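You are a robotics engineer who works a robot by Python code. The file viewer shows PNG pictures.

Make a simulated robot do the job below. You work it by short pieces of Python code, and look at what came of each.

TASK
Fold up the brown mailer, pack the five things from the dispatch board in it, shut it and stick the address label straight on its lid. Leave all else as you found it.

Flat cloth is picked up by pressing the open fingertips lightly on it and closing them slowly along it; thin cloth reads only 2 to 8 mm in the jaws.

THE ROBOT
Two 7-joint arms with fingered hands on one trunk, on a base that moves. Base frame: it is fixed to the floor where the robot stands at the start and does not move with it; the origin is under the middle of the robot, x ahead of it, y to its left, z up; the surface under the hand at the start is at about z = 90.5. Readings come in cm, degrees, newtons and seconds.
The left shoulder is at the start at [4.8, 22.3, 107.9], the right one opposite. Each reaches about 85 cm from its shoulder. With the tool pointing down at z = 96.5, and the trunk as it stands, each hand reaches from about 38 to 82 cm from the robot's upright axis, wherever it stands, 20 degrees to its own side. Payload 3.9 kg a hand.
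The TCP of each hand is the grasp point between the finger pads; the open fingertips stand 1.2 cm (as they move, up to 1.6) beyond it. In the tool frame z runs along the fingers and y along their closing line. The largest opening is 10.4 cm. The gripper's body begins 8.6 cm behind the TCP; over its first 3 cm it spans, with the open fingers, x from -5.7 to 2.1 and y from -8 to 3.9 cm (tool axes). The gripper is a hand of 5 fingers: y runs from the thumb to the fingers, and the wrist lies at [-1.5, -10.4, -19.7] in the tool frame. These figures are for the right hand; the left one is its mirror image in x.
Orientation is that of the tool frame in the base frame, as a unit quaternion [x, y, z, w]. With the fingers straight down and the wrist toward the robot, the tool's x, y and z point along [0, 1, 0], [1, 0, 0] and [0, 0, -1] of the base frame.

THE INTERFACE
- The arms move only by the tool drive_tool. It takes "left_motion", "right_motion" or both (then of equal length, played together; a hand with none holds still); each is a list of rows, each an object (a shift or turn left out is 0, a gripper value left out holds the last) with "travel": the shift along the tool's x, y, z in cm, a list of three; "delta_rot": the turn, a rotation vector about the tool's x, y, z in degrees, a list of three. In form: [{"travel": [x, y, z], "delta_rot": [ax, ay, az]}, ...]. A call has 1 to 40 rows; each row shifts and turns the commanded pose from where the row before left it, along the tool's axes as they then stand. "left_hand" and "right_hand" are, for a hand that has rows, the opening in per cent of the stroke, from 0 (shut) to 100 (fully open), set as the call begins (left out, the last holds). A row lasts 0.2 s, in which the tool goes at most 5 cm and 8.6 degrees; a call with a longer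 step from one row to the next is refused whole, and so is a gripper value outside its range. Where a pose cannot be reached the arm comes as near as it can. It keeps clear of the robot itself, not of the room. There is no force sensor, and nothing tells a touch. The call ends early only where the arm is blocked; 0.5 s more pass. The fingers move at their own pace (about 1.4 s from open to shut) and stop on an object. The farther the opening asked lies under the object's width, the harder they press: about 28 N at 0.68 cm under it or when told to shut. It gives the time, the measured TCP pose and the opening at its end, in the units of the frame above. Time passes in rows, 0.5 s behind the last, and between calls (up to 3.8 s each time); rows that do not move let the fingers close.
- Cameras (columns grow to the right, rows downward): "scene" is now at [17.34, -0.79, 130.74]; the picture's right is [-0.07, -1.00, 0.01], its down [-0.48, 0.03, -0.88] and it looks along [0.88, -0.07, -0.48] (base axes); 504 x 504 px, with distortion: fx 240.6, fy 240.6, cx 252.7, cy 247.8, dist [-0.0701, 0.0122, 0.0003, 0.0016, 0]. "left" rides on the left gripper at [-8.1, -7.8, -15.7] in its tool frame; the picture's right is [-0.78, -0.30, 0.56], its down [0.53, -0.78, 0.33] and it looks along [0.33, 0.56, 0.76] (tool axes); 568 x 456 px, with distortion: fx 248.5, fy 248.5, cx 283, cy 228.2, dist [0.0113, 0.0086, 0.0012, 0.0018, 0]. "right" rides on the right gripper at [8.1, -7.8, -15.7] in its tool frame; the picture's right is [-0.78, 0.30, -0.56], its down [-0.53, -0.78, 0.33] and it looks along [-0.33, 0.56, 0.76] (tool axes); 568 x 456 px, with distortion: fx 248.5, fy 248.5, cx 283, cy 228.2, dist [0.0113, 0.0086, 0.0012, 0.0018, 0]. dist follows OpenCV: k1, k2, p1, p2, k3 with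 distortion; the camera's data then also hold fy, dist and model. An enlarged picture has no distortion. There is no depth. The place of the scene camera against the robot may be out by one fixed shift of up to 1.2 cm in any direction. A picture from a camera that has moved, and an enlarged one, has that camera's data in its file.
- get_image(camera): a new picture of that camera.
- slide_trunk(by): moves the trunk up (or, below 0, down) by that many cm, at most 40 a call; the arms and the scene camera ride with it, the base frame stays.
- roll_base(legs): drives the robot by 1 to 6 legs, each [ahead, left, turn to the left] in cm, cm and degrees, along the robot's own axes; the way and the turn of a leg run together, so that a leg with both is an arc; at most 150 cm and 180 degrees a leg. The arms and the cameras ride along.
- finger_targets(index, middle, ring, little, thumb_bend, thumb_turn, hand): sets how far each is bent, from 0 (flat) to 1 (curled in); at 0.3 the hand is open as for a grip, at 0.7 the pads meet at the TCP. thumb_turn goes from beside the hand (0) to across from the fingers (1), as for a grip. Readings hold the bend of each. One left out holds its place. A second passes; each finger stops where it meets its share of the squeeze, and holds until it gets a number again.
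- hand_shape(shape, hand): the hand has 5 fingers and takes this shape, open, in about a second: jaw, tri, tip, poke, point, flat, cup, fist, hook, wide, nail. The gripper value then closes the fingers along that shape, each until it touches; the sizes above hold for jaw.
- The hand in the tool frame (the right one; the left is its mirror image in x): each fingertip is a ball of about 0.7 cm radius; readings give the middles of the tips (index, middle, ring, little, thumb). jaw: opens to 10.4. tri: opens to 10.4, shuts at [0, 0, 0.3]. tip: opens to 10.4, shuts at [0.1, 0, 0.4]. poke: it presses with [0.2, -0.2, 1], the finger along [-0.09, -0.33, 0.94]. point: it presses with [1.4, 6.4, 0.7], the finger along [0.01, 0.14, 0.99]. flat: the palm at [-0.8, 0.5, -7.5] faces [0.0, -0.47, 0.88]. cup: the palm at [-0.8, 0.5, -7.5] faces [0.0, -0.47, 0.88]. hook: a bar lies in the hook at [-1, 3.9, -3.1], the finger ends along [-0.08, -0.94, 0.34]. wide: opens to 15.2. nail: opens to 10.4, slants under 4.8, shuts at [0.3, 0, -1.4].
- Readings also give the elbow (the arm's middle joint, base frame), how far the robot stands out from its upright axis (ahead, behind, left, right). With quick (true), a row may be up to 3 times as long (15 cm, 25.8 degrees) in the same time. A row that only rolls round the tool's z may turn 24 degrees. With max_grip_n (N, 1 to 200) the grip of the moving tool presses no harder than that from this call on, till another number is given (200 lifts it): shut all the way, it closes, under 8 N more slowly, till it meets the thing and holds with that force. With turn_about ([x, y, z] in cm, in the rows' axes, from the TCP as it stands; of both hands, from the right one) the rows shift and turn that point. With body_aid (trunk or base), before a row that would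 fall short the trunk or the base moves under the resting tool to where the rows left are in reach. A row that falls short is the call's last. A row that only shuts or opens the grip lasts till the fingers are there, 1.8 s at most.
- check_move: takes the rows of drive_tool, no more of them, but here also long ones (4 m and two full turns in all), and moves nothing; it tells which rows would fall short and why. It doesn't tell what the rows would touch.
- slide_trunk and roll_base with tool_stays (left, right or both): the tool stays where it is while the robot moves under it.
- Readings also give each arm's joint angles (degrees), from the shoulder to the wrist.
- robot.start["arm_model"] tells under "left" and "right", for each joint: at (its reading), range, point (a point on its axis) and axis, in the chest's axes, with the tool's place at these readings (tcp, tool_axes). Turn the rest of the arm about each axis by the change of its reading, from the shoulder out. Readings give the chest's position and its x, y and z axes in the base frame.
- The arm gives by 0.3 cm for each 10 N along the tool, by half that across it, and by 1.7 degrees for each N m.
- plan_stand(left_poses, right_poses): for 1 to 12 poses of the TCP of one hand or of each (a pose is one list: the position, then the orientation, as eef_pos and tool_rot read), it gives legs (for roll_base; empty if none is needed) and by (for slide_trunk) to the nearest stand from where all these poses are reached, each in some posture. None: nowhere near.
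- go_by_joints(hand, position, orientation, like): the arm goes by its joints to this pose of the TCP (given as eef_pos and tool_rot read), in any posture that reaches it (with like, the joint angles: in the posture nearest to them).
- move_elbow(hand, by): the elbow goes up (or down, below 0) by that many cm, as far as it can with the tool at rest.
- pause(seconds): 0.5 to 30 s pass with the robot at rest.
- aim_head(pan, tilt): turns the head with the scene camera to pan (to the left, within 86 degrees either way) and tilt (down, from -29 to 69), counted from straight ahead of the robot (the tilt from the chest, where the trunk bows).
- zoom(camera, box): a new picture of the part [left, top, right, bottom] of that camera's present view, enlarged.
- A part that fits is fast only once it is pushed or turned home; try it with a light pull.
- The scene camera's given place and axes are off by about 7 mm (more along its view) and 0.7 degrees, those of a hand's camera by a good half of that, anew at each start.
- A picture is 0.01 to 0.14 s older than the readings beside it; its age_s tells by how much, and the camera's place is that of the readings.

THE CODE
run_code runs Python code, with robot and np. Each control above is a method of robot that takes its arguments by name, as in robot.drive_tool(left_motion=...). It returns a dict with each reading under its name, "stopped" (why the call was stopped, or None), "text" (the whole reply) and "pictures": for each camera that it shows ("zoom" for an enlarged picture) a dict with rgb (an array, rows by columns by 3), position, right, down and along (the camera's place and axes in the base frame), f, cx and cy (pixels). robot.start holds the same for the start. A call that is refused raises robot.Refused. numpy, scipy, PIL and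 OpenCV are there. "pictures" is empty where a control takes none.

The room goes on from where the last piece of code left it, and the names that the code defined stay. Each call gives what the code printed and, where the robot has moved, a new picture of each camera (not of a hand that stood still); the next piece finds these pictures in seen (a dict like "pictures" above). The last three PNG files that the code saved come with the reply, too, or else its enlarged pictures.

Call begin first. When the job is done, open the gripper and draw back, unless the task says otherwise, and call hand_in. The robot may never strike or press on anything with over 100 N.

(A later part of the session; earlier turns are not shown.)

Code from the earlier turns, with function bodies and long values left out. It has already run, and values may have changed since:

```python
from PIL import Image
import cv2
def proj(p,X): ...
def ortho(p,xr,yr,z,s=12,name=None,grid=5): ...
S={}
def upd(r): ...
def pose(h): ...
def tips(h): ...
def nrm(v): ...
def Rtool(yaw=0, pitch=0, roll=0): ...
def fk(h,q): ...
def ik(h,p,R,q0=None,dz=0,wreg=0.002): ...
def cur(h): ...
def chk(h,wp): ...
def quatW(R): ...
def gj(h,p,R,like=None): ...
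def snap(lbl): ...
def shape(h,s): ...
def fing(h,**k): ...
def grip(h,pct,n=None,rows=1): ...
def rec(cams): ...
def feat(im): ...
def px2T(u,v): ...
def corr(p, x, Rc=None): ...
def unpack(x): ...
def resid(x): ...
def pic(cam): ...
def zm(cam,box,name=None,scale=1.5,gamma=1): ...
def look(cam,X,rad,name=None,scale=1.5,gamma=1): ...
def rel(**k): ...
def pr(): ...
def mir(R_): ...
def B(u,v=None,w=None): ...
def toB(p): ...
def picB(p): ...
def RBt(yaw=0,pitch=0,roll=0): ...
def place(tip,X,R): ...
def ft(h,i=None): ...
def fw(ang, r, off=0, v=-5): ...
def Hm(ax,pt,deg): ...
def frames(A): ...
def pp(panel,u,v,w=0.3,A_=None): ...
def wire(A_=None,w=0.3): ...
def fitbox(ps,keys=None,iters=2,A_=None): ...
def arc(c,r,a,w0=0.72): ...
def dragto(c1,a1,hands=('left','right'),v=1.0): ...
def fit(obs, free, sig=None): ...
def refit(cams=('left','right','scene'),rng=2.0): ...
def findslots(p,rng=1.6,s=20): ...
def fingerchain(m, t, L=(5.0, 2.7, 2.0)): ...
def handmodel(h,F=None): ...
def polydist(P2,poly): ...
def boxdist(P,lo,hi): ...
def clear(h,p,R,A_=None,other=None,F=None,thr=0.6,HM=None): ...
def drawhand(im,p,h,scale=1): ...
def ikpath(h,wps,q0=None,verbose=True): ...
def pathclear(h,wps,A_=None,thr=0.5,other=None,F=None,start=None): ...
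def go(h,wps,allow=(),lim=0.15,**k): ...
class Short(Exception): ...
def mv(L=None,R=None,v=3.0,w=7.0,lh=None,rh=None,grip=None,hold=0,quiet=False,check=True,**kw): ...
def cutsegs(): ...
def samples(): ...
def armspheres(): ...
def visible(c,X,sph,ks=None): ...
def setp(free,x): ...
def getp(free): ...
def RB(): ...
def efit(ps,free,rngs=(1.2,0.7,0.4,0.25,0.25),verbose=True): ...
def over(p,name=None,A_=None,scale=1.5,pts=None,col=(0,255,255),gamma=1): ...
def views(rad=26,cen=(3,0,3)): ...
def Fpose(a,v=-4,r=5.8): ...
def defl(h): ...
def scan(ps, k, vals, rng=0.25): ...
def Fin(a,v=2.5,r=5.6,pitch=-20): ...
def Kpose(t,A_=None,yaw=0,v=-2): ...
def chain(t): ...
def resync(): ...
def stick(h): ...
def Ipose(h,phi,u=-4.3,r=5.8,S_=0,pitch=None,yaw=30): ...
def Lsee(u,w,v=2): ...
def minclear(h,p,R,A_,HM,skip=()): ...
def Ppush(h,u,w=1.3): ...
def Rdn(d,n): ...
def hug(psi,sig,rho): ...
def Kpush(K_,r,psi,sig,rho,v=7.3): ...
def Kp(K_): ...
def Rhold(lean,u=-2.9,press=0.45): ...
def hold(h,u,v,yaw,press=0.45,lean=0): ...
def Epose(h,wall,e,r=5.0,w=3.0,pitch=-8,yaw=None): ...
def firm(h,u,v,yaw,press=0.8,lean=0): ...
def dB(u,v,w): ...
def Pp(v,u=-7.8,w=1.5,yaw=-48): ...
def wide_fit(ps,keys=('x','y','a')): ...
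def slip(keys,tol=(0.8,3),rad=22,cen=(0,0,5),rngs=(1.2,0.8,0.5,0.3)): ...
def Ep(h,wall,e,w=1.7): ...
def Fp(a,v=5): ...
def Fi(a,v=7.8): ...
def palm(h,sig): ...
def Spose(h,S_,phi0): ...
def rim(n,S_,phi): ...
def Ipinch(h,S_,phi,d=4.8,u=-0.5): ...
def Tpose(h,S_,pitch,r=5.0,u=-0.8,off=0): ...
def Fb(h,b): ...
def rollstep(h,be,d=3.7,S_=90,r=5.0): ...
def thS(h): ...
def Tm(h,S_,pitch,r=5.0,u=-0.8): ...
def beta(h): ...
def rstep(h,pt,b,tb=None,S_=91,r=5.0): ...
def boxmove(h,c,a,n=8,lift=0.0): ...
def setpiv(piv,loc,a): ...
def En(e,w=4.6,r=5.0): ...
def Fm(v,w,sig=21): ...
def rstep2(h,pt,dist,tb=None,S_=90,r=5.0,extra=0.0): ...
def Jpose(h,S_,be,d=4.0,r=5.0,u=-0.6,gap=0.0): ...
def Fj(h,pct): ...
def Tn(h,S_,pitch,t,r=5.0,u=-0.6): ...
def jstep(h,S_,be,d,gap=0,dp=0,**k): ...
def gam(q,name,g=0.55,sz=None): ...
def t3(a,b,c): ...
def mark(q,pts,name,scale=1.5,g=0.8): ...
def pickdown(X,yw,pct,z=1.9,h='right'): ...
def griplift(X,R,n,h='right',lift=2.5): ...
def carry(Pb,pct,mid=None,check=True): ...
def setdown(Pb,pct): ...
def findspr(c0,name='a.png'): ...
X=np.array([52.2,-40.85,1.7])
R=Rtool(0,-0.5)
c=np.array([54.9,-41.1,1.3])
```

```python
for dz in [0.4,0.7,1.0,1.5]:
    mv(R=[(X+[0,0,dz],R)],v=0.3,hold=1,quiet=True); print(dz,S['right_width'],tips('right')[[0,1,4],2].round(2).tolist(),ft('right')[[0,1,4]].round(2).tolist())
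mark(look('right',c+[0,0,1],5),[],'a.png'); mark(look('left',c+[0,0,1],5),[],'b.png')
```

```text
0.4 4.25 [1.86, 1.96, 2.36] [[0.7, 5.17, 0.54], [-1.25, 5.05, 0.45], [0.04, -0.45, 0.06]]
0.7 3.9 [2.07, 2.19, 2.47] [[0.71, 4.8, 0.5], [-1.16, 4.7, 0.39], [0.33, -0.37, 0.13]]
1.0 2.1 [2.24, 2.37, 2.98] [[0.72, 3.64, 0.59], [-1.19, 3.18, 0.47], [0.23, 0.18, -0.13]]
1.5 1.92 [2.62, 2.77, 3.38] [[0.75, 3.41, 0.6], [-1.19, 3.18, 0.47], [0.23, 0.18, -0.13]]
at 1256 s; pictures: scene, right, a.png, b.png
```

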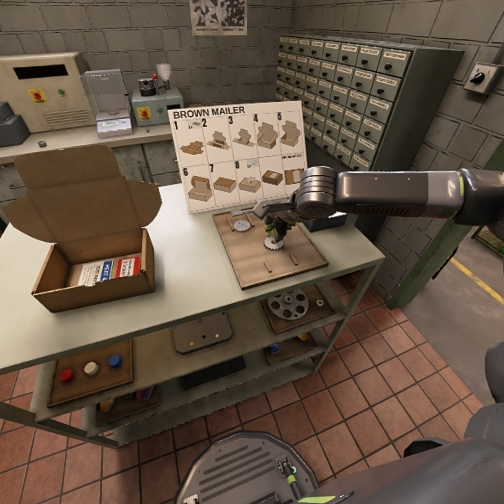

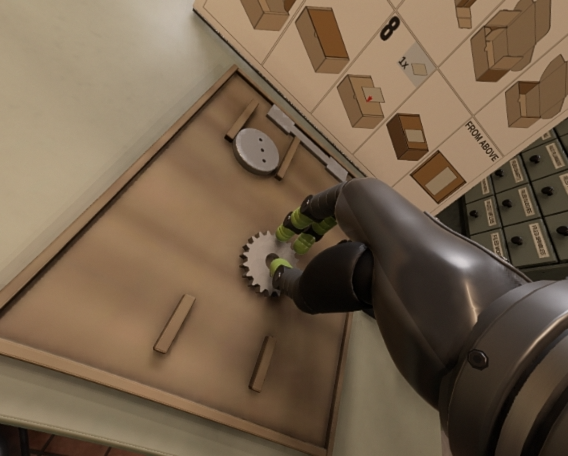

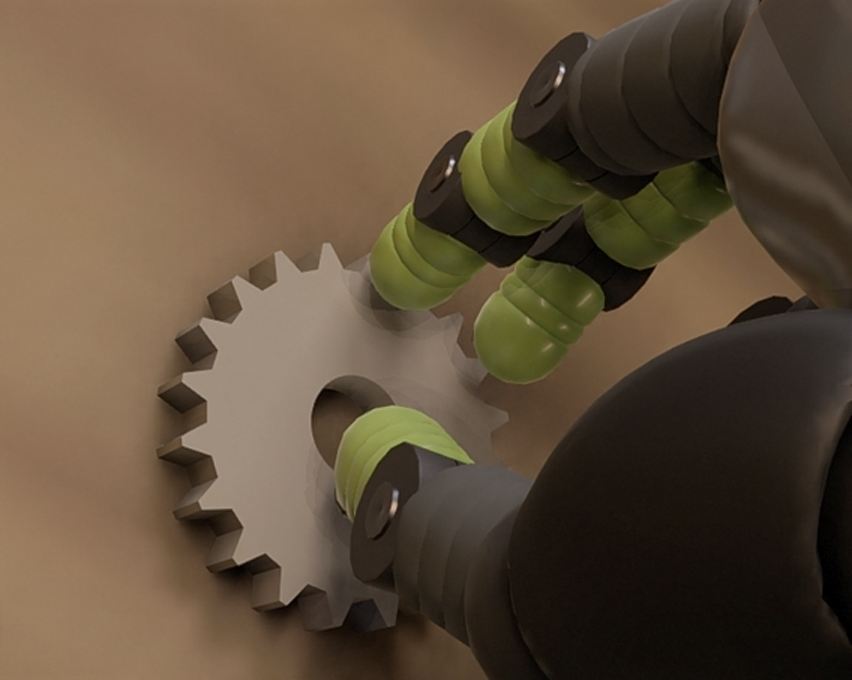

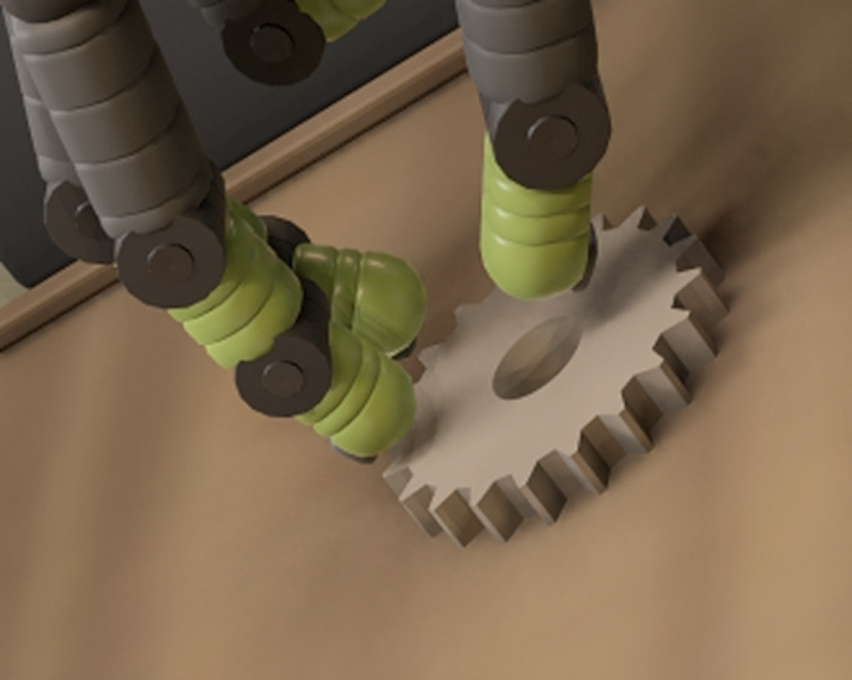

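```python
mv(R=[(np.array([54,-41,8.]),Rtool(0))],v=1.5,quiet=True); grip('right',70,200); shape('right','tri'); grip('right',68); upd(robot.pause(seconds=1.5))
findspr([53.5,-41])
# search left-hand poses with a low camera looking at the sprocket
camL=np.array([-8.1,-7.8,-15.7]); alL=nrm([0.33,0.56,0.76]); tg=np.array([53.5,-41,1.3]); res=[]
for C in [(44,-17,5),(42,-14,5),(40,-18,5),(36,-20,4),(38,-12,5)]:
    for yw in range(-130,-20,15):
        for pt in range(20,91,15):
            for rl in (-40,-20,0,20,40):
                R=Rtool(yw,pt,rl); p=np.array(C)-R@camL; d=nrm(tg-C); ang=np.degrees(np.arccos(d@(R@alL)))
                if ang>35: continue
                dt=R.T@d
                if dt[0]>0.12 and dt[1]<0.8: continue
                res.append((C,yw,pt,rl,ang,p,R))
print(len(res)); HMl=handmodel('left'); ok=[]
for C,yw,pt,rl,ang,p,R in res:
    o=clear('left',p,R,thr=1.5,HM=HMl)
    if o: continue
    q,e=ik('left',p,R,np.array(S['left_joint angles'],float))
    if e<0.1: ok.append((C,yw,pt,rl,round(ang),p.round(1),q.round()))
for o in ok[:25]: print(o)
```

```text
175
((40, -18, 5), -55, 50, 40, 28, array([ 57. , -26.9,   7.1]), array([ 41.,  11., -46.,  95.,  39., -26., -43.]))
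((36, -20, 4), -55, 50, 40, 20, array([ 53. , -28.9,   6.1]), array([ 34.,   7., -45., 101.,  30., -30., -40.]))
((36, -20, 4), -55, 65, 40, 27, array([ 50.9, -31. ,   9.5]), array([ 64.,  22., -83.,  99., 117.,  16., -96.]))
((36, -20, 4), -40, 50, 40, 31, array([ 54.7, -24.2,   6.1]), array([ 27.,   3., -38., 106.,   5., -35., -28.]))
((36, -20, 4), -40, 65, 20, 33, array([ 54.2, -25.5,   7.2]), array([ 54.,  24., -77., 101., 126.,  29., -95.]))
((36, -20, 4), -40, 65, 40, 32, array([ 53.2, -26.7,   9.5]), array([ 24.,   1., -35., 105.,  32., -23., -55.]))
((38, -12, 5), -70, 50, 40, 18, array([ 52.1, -25. ,   7.1]), array([ 70.,  32., -86., 100.,  84.,   2., -54.]))
((38, -12, 5), -70, 65, 40, 27, array([ 49.6, -26.4,  10.5]), array([  41.,   19.,  -45.,   97.,  113.,  -30., -105.]))
((38, -12, 5), -55, 50, 40, 29, array([ 55. , -20.9,   7.1]), array([ 38.,  21., -43., 105.,  45., -26., -43.]))
((38, -12, 5), -55, 65, 40, 31, array([ 52.9, -23. ,  10.5]), array([ 58.,  33., -72., 103.,  81.,   6., -60.]))
at 1262 s; pictures: scene, right, a.png
```

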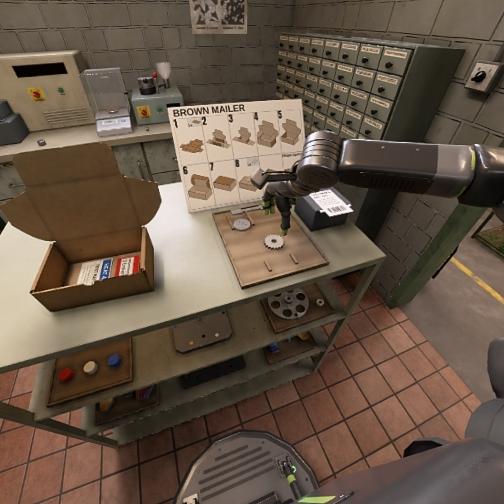

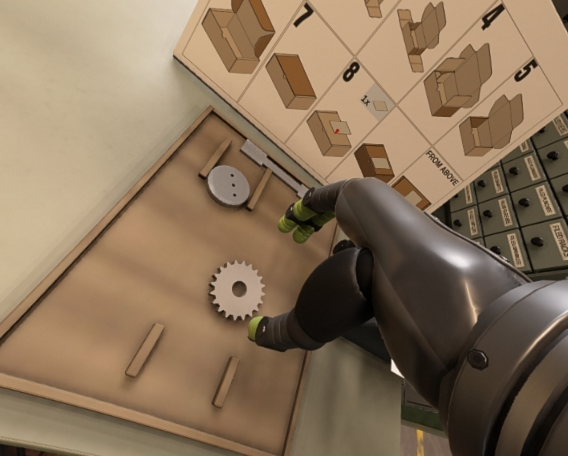

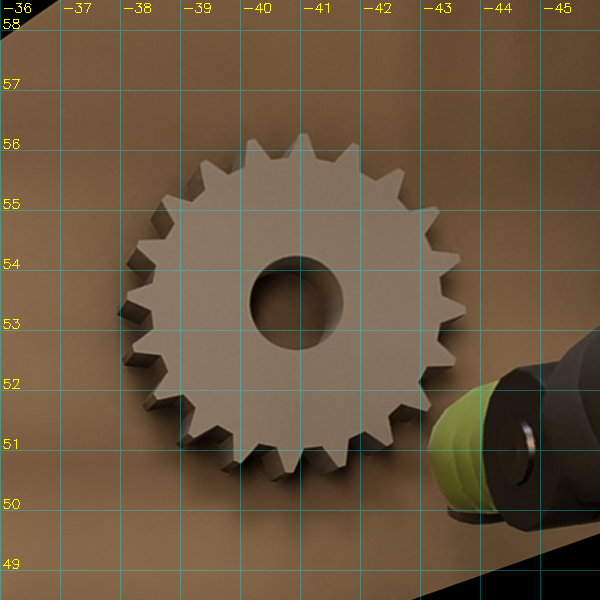

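```python
Rv=Rtool(-70,65,40); pv=np.array([38,-10,6.])-Rv@camL
W=[(np.array([44,-8,24.]),Rtool(-70,40,20)),(pv+[0,0,8],Rv),(pv,Rv)]; ikpath('left',W); go('left',W,v=3)
X=np.array([53.45,-40.85,2.0]); R=Rtool(28,0.8)
go('right',[(X+[0,0,3],R),(X+[0,0,1],R)],v=1.5); mv(R=[(X,R)],v=0.3,hold=2); print(tips('right')[[0,1,4]].round(2).tolist())
c=np.array([53.45,-40.9,1.6]); mark(look('left',c,5),[],'b.png',scale=2)
```

```text
left ik worst 0.0 qmin [ 76.  34. -99.  99.  54. -34. -27.] qmax [ 90.  61. -55. 124. 101.  25. -12.]
left at [ 49.46 -24.45  11.5 ] err [-0.1  -0.01 -0.04] rerr 0.4 w 4.47 q [  41   23  -44  101  115  -30 -103]
right at [ 53.32 -40.85   3.1 ] err [-0.13  0.    0.1 ] rerr 0.2 w 7.18 q [ 105   60 -110  103   82  -43   20]
right at [ 53.4  -40.9    2.06] err [-0.05 -0.05  0.06] rerr 0.2 w 7.18 q [ 104   59 -110  103   81  -42   20]
[[56.69, -38.23, 1.73], [57.52, -39.63, 1.69], [49.62, -42.86, 1.75]]
at 1271 s; pictures: scene, right, left, b.png
```

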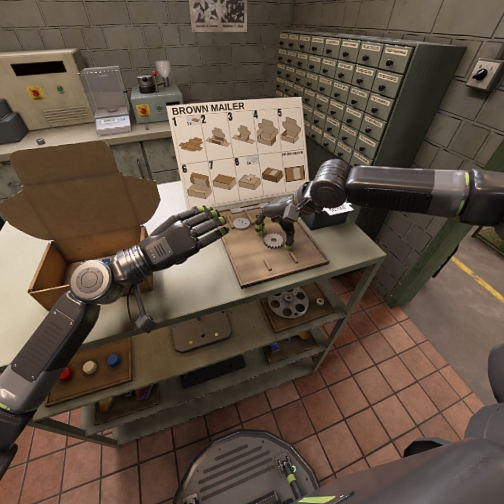

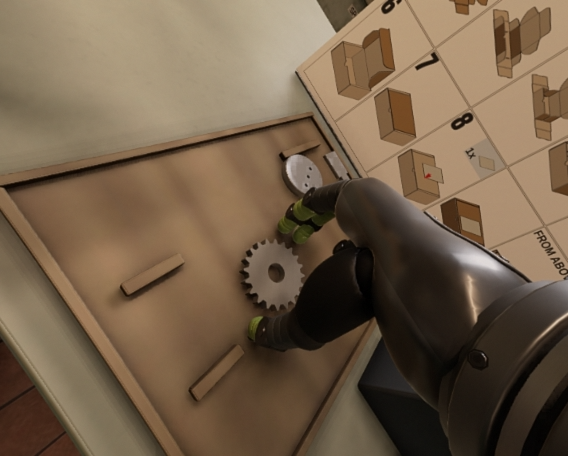

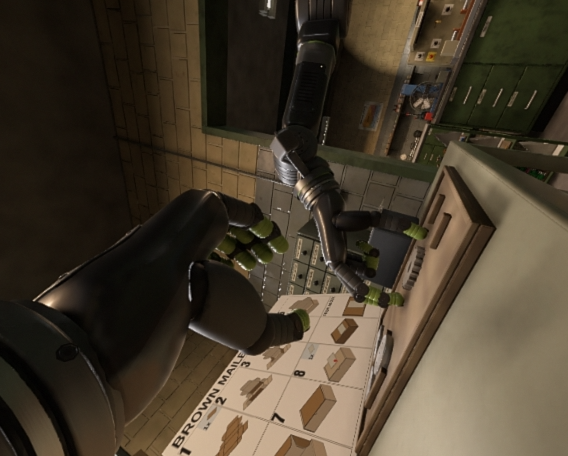

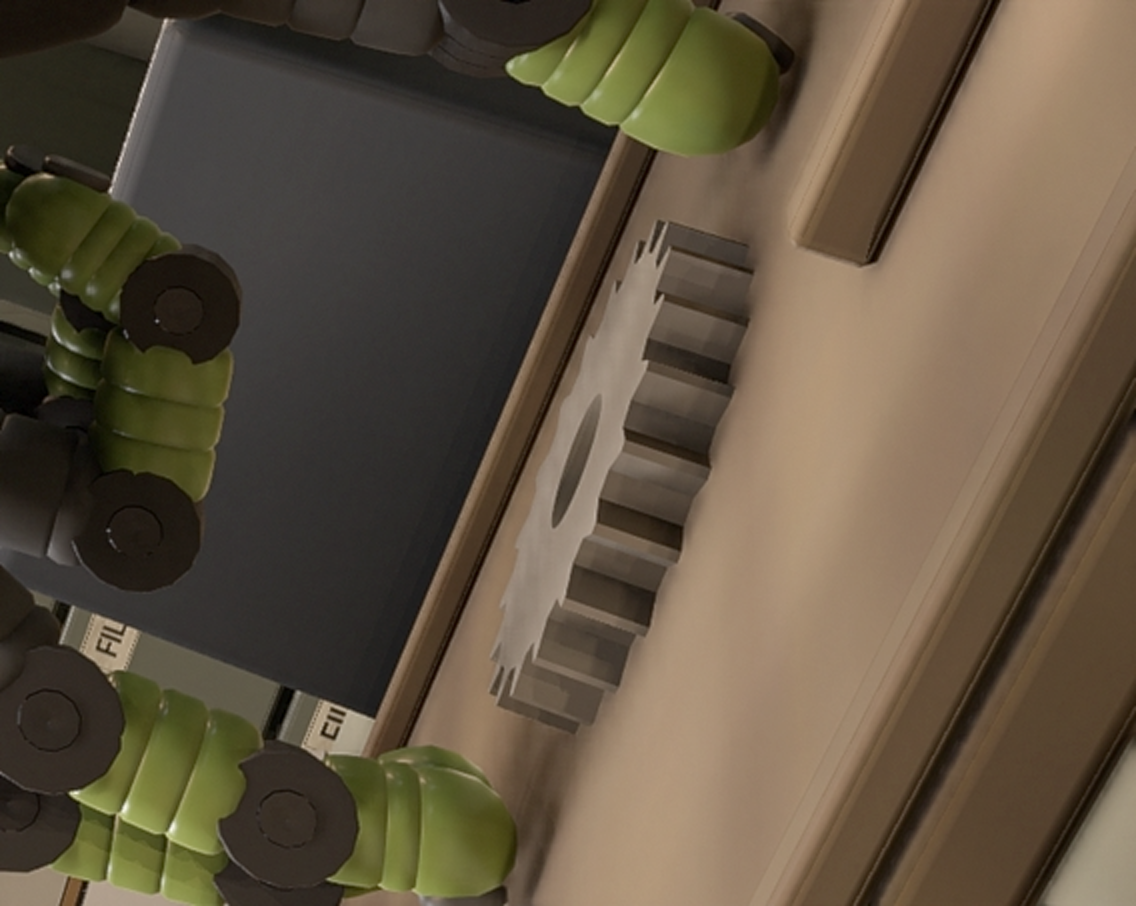

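```python
def side(c,yaw,half=6,zr=(-0.3,4),s=75,cam='left'):
    q=look(cam,c,half*0.95); d=np.array([np.cos(np.radians(yaw)),np.sin(np.radians(yaw)),0])
    a=np.arange(half,-half,-1/s); z=np.arange(zr[1],zr[0],-1/s); Z,A_=np.meshgrid(z,a,indexing='ij')
    P=np.r_[c[:2],0]+A_[...,None]*d+Z[...,None]*np.array([0,0,1.]); uv=proj(q,P).astype(np.float32)
    im=cv2.remap(np.ascontiguousarray(q['rgb']),uv[...,0],uv[...,1],cv2.INTER_CUBIC); im=np.clip(255*(im/255.)**0.7,0,255).astype(np.uint8)
    for zz in np.arange(0,zr[1],0.5):
        r=int((zr[1]-zz)*s); cv2.line(im,(0,r),(25,r),(0,255,255),1); cv2.putText(im,'%.1f'%zz,(27,r+4),0,0.4,(255,255,0),1)
    for t in tips('right')[[0,1,4]]: cv2.drawMarker(im,(int((half-(t-c)@d)*s),int((zr[1]-t[2])*s)),(255,0,0),cv2.MARKER_CROSS,9,1)
    return im
ims=[side(c,28)]
for dz in [-0.4,-0.7]:
    mv(R=[(X+[0,0,dz],R)],v=0.3,hold=2); print(tips('right')[[0,1,4]].round(2).tolist()); ims.append(side(c,28))
Image.fromarray(np.concatenate(ims,0)).save('a.png')
```

```text
right at [ 53.52 -40.72   1.98] err [0.07 0.13 0.38] rerr 0.2 w 7.17 q [ 104   59 -110  102   81  -42   20]
[[56.81, -38.05, 1.64], [57.64, -39.46, 1.6], [49.66, -42.86, 1.59]]
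right at [ 53.5  -40.76   1.83] err [0.05 0.09 0.53] rerr 0.3 w 6.99 q [ 104   59 -110  102   81  -42   20]
[[56.79, -38.07, 1.49], [57.62, -39.48, 1.45], [49.58, -42.86, 1.5]]
at 1273 s; pictures: scene, a.png
```

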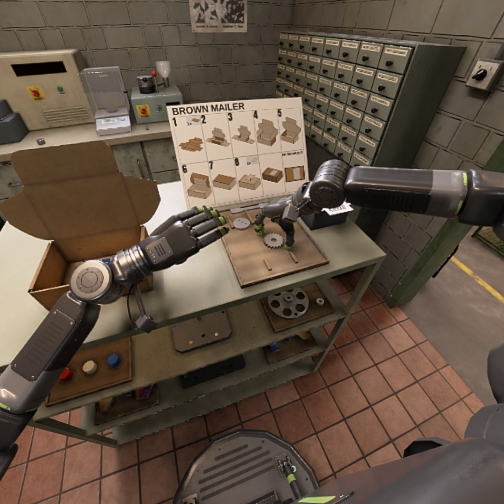

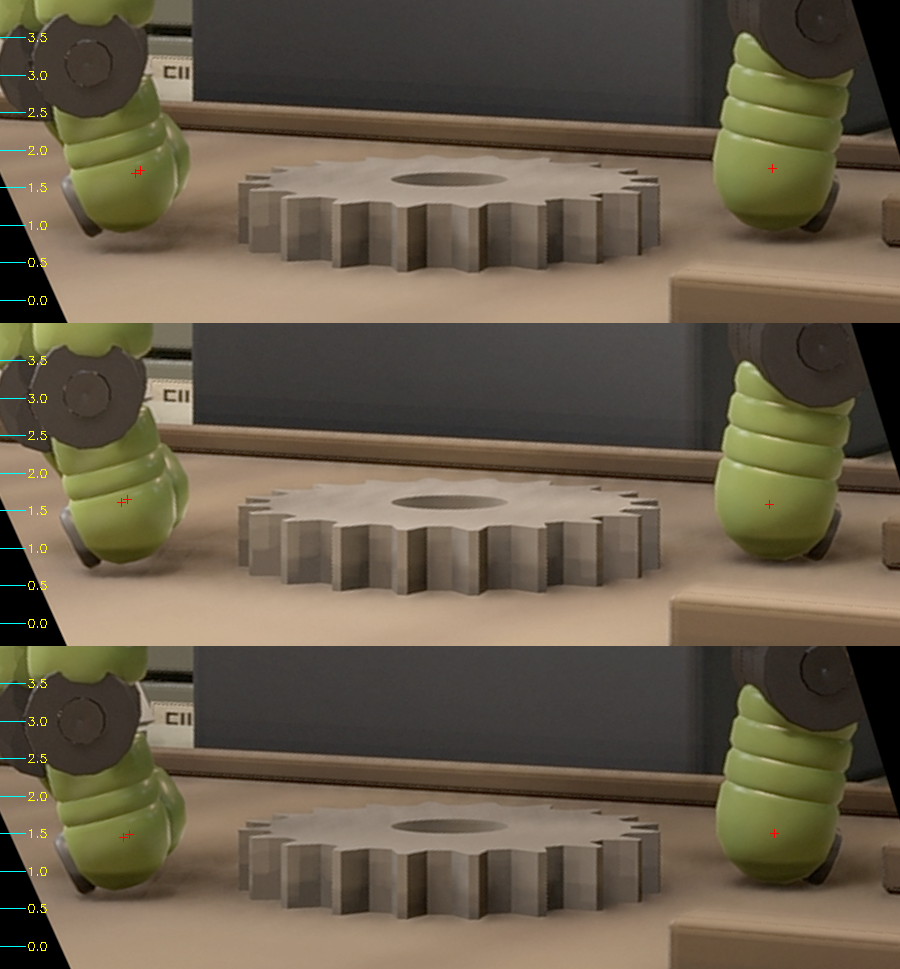

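```python
mv(R=[(X+[0,0,-0.45],R)],v=0.3,hold=1,quiet=True)
def st(tag): print(tag,S['right_width'],'z',tips('right')[[0,1,4],2].round(2).tolist(),ft('right')[[0,1,4]].round(2).tolist(),defl('right')[1])
grip('right',0,20,rows=5); upd(robot.pause(seconds=1.5)); st('closed'); ims=[side(c,28)]
for dz in [-0.25,-0.05]:
    mv(R=[(X+[0,0,dz],R)],v=0.05,hold=4,quiet=True); st(dz); ims.append(side(c,28))
Image.fromarray(np.concatenate(ims,0)).save('a.png')
```

```text
closed 4.34 z [1.59, 1.6, 1.61] [[0.88, 2.7, 0.38], [-0.93, 2.55, 0.37], [-0.05, -3.53, 0.27]] [0.01 0.15 0.38]
-0.25 3.62 z [2.29, 2.23, 2.21] [[0.79, 2.21, 0.26], [-0.92, 2.57, 0.33], [0.06, -2.77, 0.27]] [-0.05  0.03  0.77]
-0.05 3.57 z [2.29, 2.23, 2.21] [[0.79, 2.21, 0.26], [-0.92, 2.57, 0.33], [0.06, -2.77, 0.27]] [-0.05  0.03  0.57]
at 1280 s; pictures: scene, right, a.png
```

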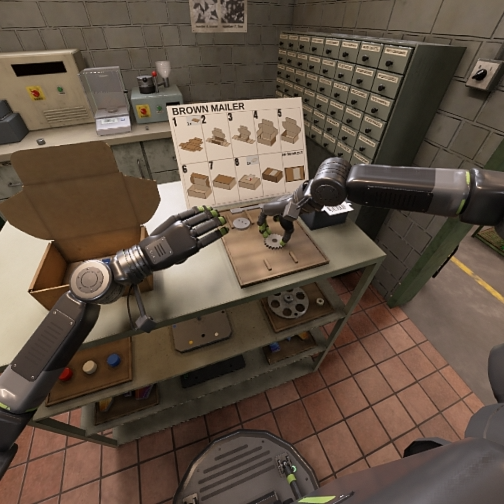

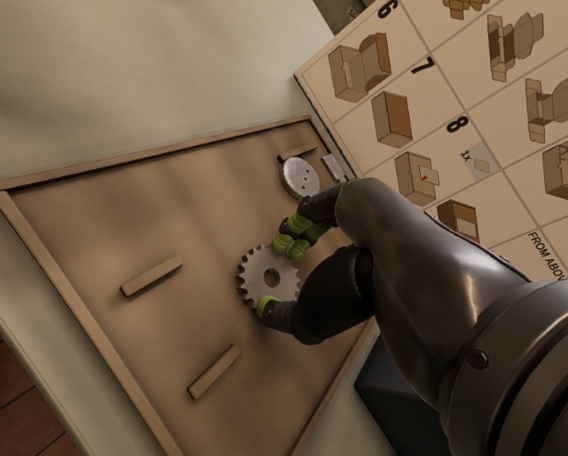

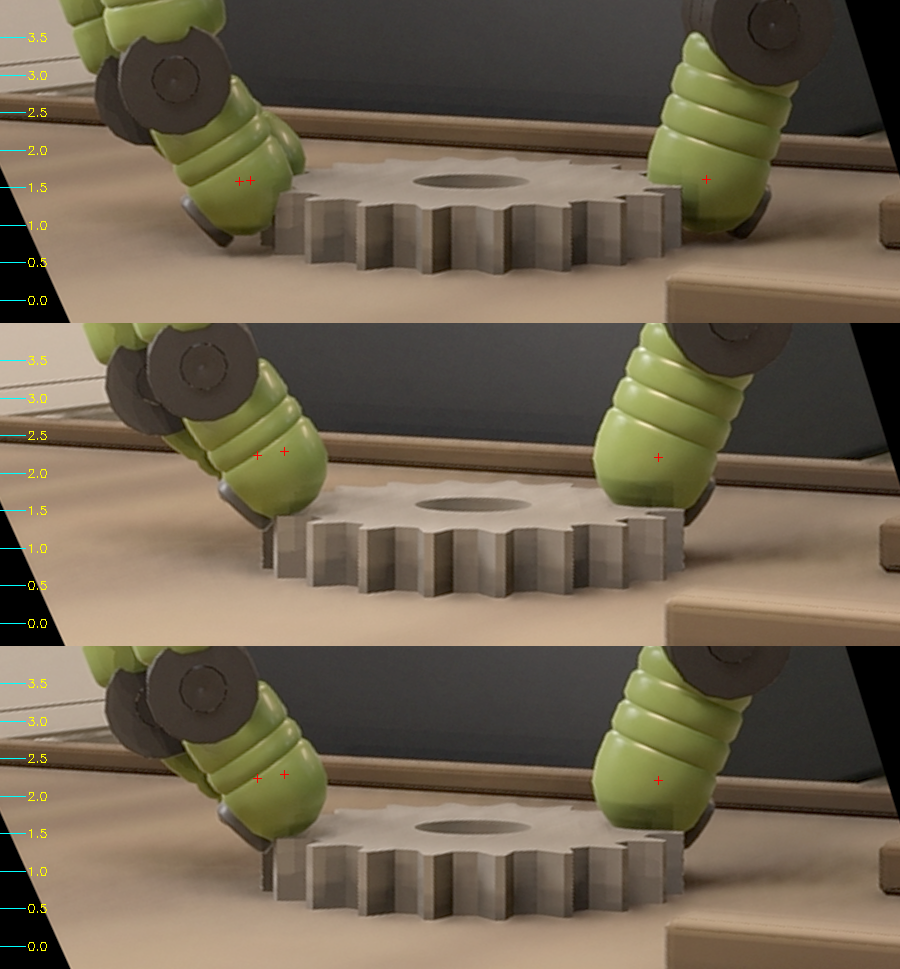

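```python
ims=[]
for dz in [0.5,1.4]:
    mv(R=[(X+[0,0,dz],R)],v=0.1,hold=4,quiet=True); st(dz); ims.append(side(c,28,zr=(0,5)))
Image.fromarray(np.concatenate(ims,0)).save('a.png')
```

```text
0.5 3.58 z [2.43, 2.29, 2.27] [[0.79, 2.29, 0.18], [-0.92, 2.57, 0.33], [0.06, -2.77, 0.27]] [-0.01 -0.06  0.08]
1.4 3.58 z [3.39, 3.25, 3.23] [[0.79, 2.29, 0.18], [-0.92, 2.57, 0.33], [0.06, -2.77, 0.27]] [-0.03  0.04  0.14]
at 1285 s; pictures: scene, right, a.png
```

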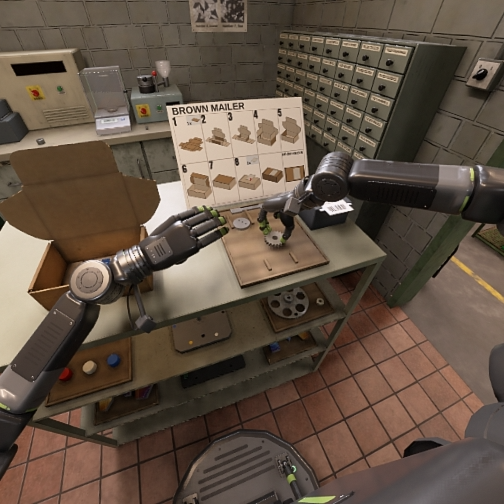

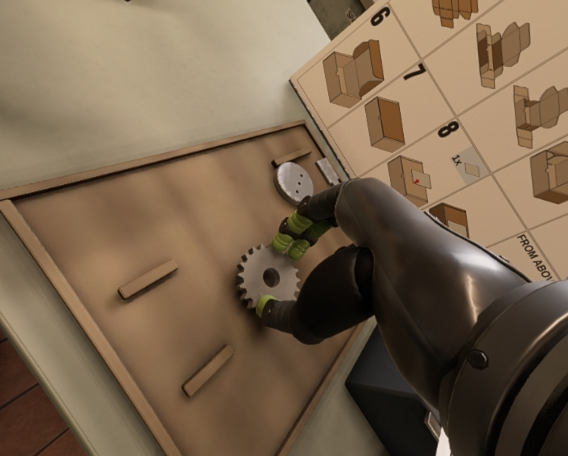

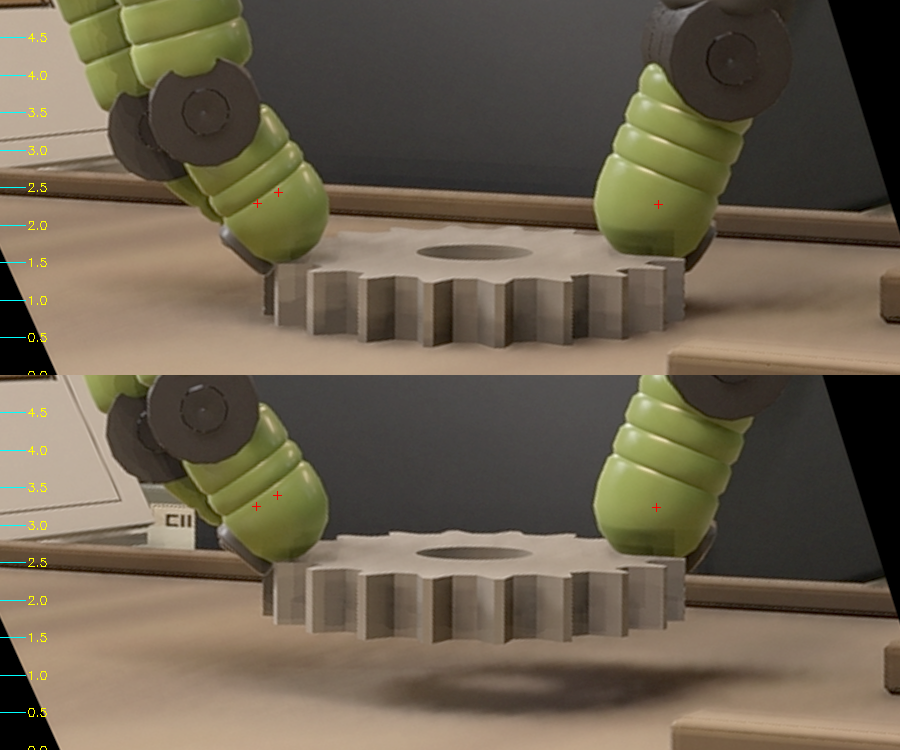

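```python
go('left',[(pv+[-1,4,9],Rv),(np.array([42,-6,25.]),Rtool(-70,40,20)),(np.array([38,16,24.]),Rtool(-70,10))],v=3.5); st('after wait')
p,R=cur('right')
mv(R=[(p+[0,3,0],R),(p,R),(p+[0,0,1.5],R),(p,R)],v=2.0,hold=2,quiet=True); st('shaken')
```

```text
left at [38.02 16.08 24.14] err [0.02 0.08 0.14] rerr 0.3 w 4.47 q [ 79  80 -44 104 127 -85 -37]
after wait 3.58 z [3.32, 3.17, 3.16] [[0.79, 2.29, 0.18], [-0.92, 2.57, 0.33], [0.06, -2.77, 0.27]] [0.02 0.18 0.07]
shaken 3.58 z [3.34, 3.19, 3.18] [[0.79, 2.29, 0.18], [-0.92, 2.57, 0.33], [0.06, -2.77, 0.27]] [-0.1   0.04  0.09]
at 1291 s; pictures: scene, left
```

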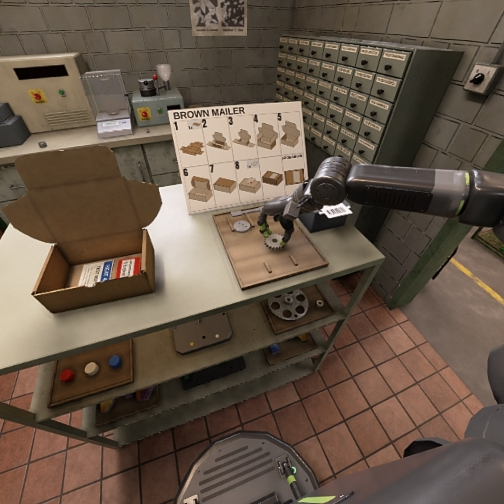

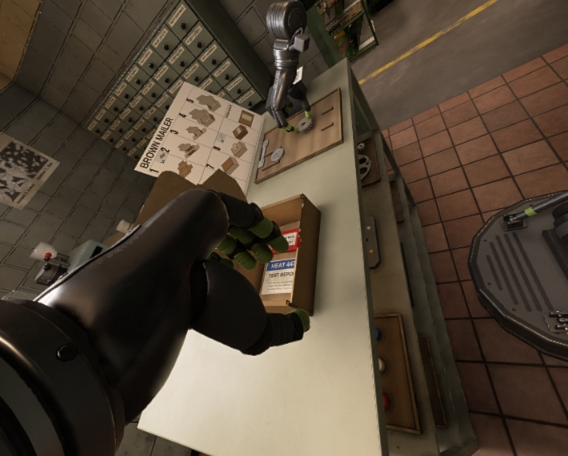

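```python
Pb=(B(0.2,2.4,2.4),RBt(90,0.8))
W=[(np.array([54,-32,4.0]),Rtool(35,0.8)),(np.array([55,-19,5.0]),Rtool(55,0.8)),(np.array([55,-17.5,10.7]),Rtool(70,0.8)),(np.r_[Pb[0][:2],10.7],Pb[1])]
go('right',W,v=1.3,w=4,allow=('table','tray')); st('over box')
setdown(Pb,62)
```

```text
right at [56.78  3.57 10.63] err [ 0.18  0.03 -0.07] rerr 0.3 w 3.57 q [ 96 -18 -84  24 115 -68 -49]
over box 3.57 z [10.48, 10.34, 10.32] [[0.79, 2.29, 0.18], [-0.92, 2.57, 0.33], [0.06, -2.77, 0.27]] [ 0.18  0.03 -0.07]
right at [56.6   3.44  2.59] err [-0.01 -0.09  0.12] rerr 0.3 w 3.57 q [ 89 -17 -89  27 115 -61 -51]
3.57 [[-0.6, 4.6, 2.4], [1.1, 4.9, 2.2], [2.6, 1.7, 9.0], [3.9, 1.6, 9.5], [0.1, -0.5, 2.2]]
right at [53.46 -9.56 14.14] err [-0.1   0.14  0.07] rerr 0.2 w 6.45 q [103  16 -91  74 112 -59 -22]
fit {'x': 56.28, 'y': 1.15, 'a': -3.5} med res 0.06 n {}
at 1308 s; pictures: scene, right, a.png, b.png
```

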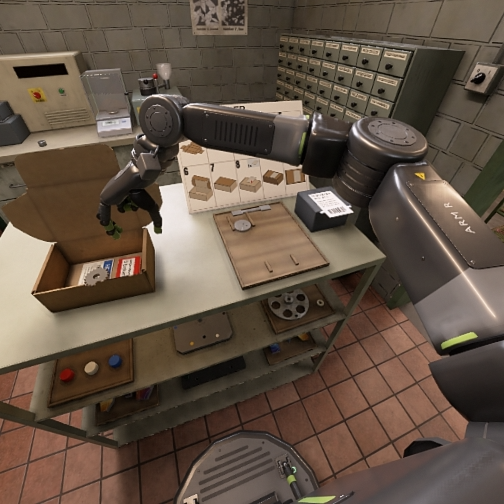

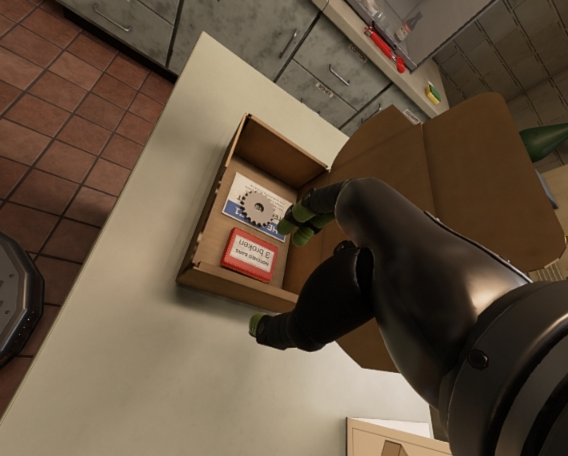

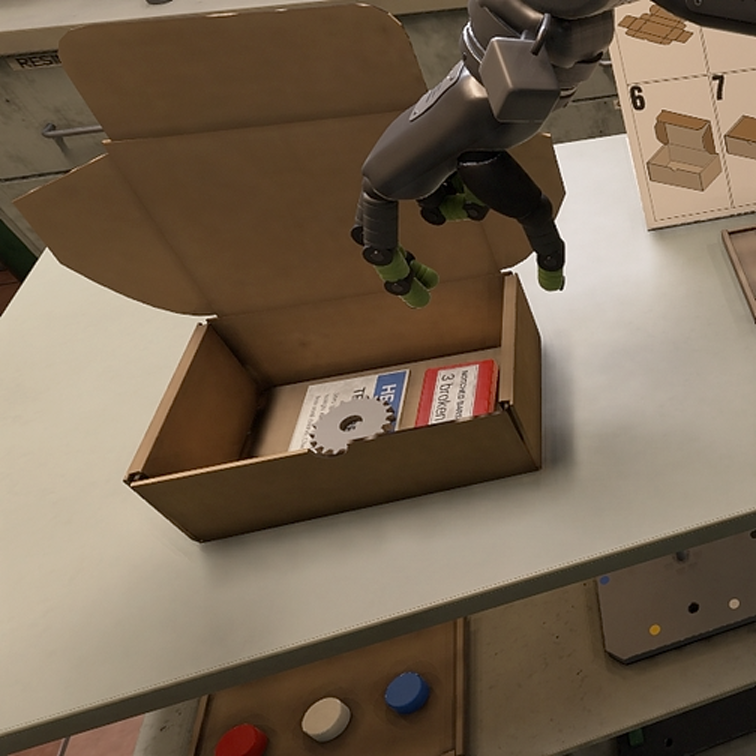

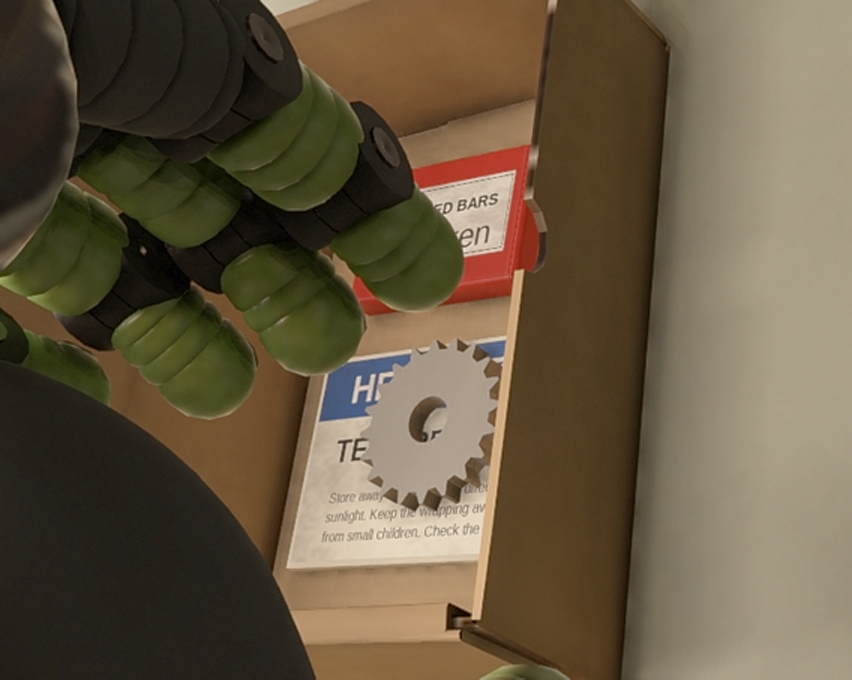

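```python
go('right',[(np.array([55,-26,14.]),Rtool(30))],v=3)
X,R=pickdown(np.array([63.25,-35.3]),0,60,z=2.0); findspr([63.2,-35.3],'c.png')
```

```text
right at [ 54.77 -26.04  14.16] err [-0.23 -0.04  0.16] rerr 0.2 w 6.45 q [ 116   38 -107   98   88  -52   33]
right at [ 63.19 -35.38   4.07] err [-0.06 -0.08  0.07] rerr 0.3 w 6.19 q [ 109   35 -118   84   72  -49   60]
[[ 66.99 -34.48   3.7 ]
 [ 67.03 -36.38   3.66]
 [ 62.47 -37.84   9.66]
 [ 62.28 -38.9   10.3 ]
 [ 59.27 -35.34   3.81]]
at 1313 s; pictures: scene, right, a.png, b.png, c.png
```

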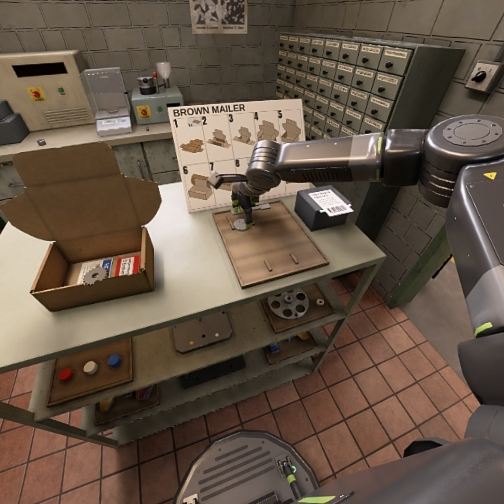

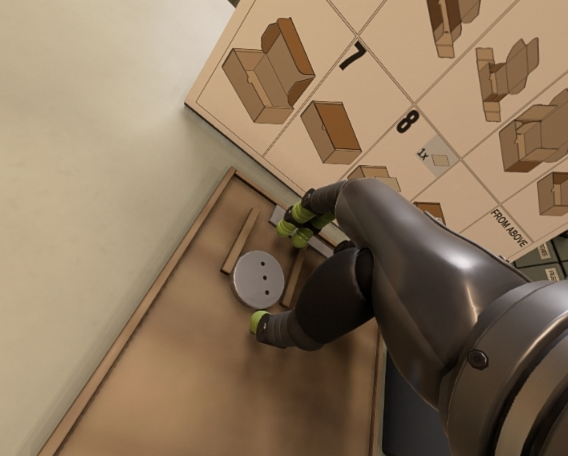

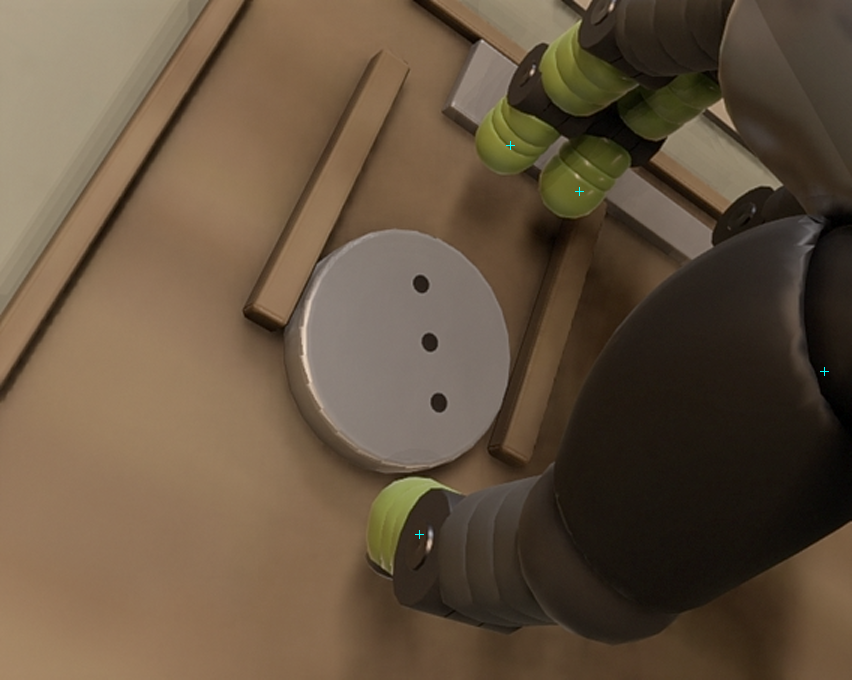

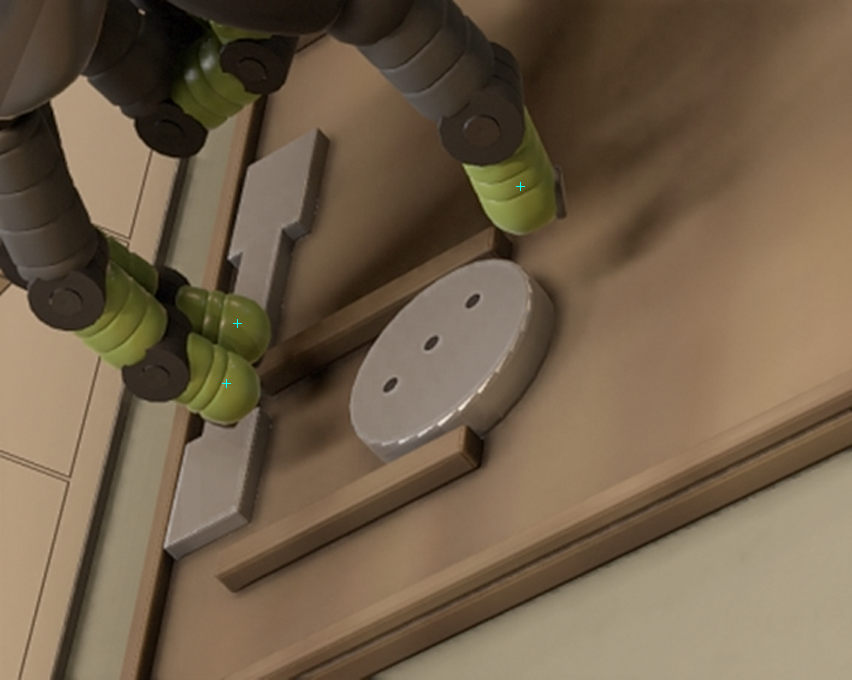

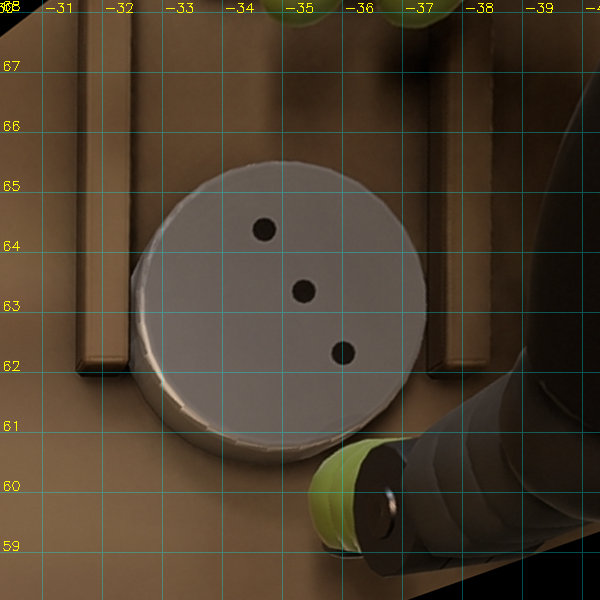

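```python
X=np.array([63.0,-34.88,2.0]); R=Rtool(0,0.8)
mv(R=[(X+[0,0,1.2],R)],v=0.7,quiet=True); mv(R=[(X+[0,0,-0.45],R)],v=0.3,hold=2,quiet=True); st('down')
grip('right',0,18,rows=5); upd(robot.pause(seconds=1.5)); st('closed')
for dz in [-0.25,-0.05]:
    mv(R=[(X+[0,0,dz],R)],v=0.05,hold=4,quiet=True); st(dz)
for dz in [0.5,1.4]:
    mv(R=[(X+[0,0,dz],R)],v=0.1,hold=4,quiet=True); st(dz)
mark(look('right',X+[0,0,0.5],5),[],'a.png'); mark(look('left',X+[0,0,0.5],5),[],'b.png')
```

```text
down 6.45 z [1.61, 1.58, 1.7] [[0.91, 3.79, 0.39], [-0.99, 3.84, 0.43], [0.03, -3.93, 0.24]] [-0.12 -0.12  0.42]
closed 3.82 z [1.67, 1.85, 1.87] [[0.89, 2.28, 0.45], [-0.88, 2.37, 0.28], [-0.04, -3.22, 0.2]] [-0.18  0.14  0.55]
-0.25 3.79 z [1.59, 1.76, 1.77] [[0.89, 2.28, 0.45], [-0.88, 2.37, 0.28], [-0.04, -3.22, 0.2]] [-0.   -0.09  0.26]
-0.05 3.75 z [1.65, 1.82, 1.69] [[0.89, 2.28, 0.45], [-0.88, 2.37, 0.28], [-0.04, -3.15, 0.34]] [-0.14  0.01  0.12]
0.5 3.17 z [2.35, 2.4, 2.46] [[0.74, 1.8, 0.3], [-0.97, 2.22, 0.26], [0.07, -2.39, 0.14]] [-0.08 -0.06  0.13]
1.4 3.15 z [3.29, 3.32, 3.38] [[0.77, 1.87, 0.28], [-0.97, 2.22, 0.26], [0.07, -2.39, 0.14]] [-0.   -0.01  0.15]
at 1328 s; pictures: scene, right, a.png, b.png
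```

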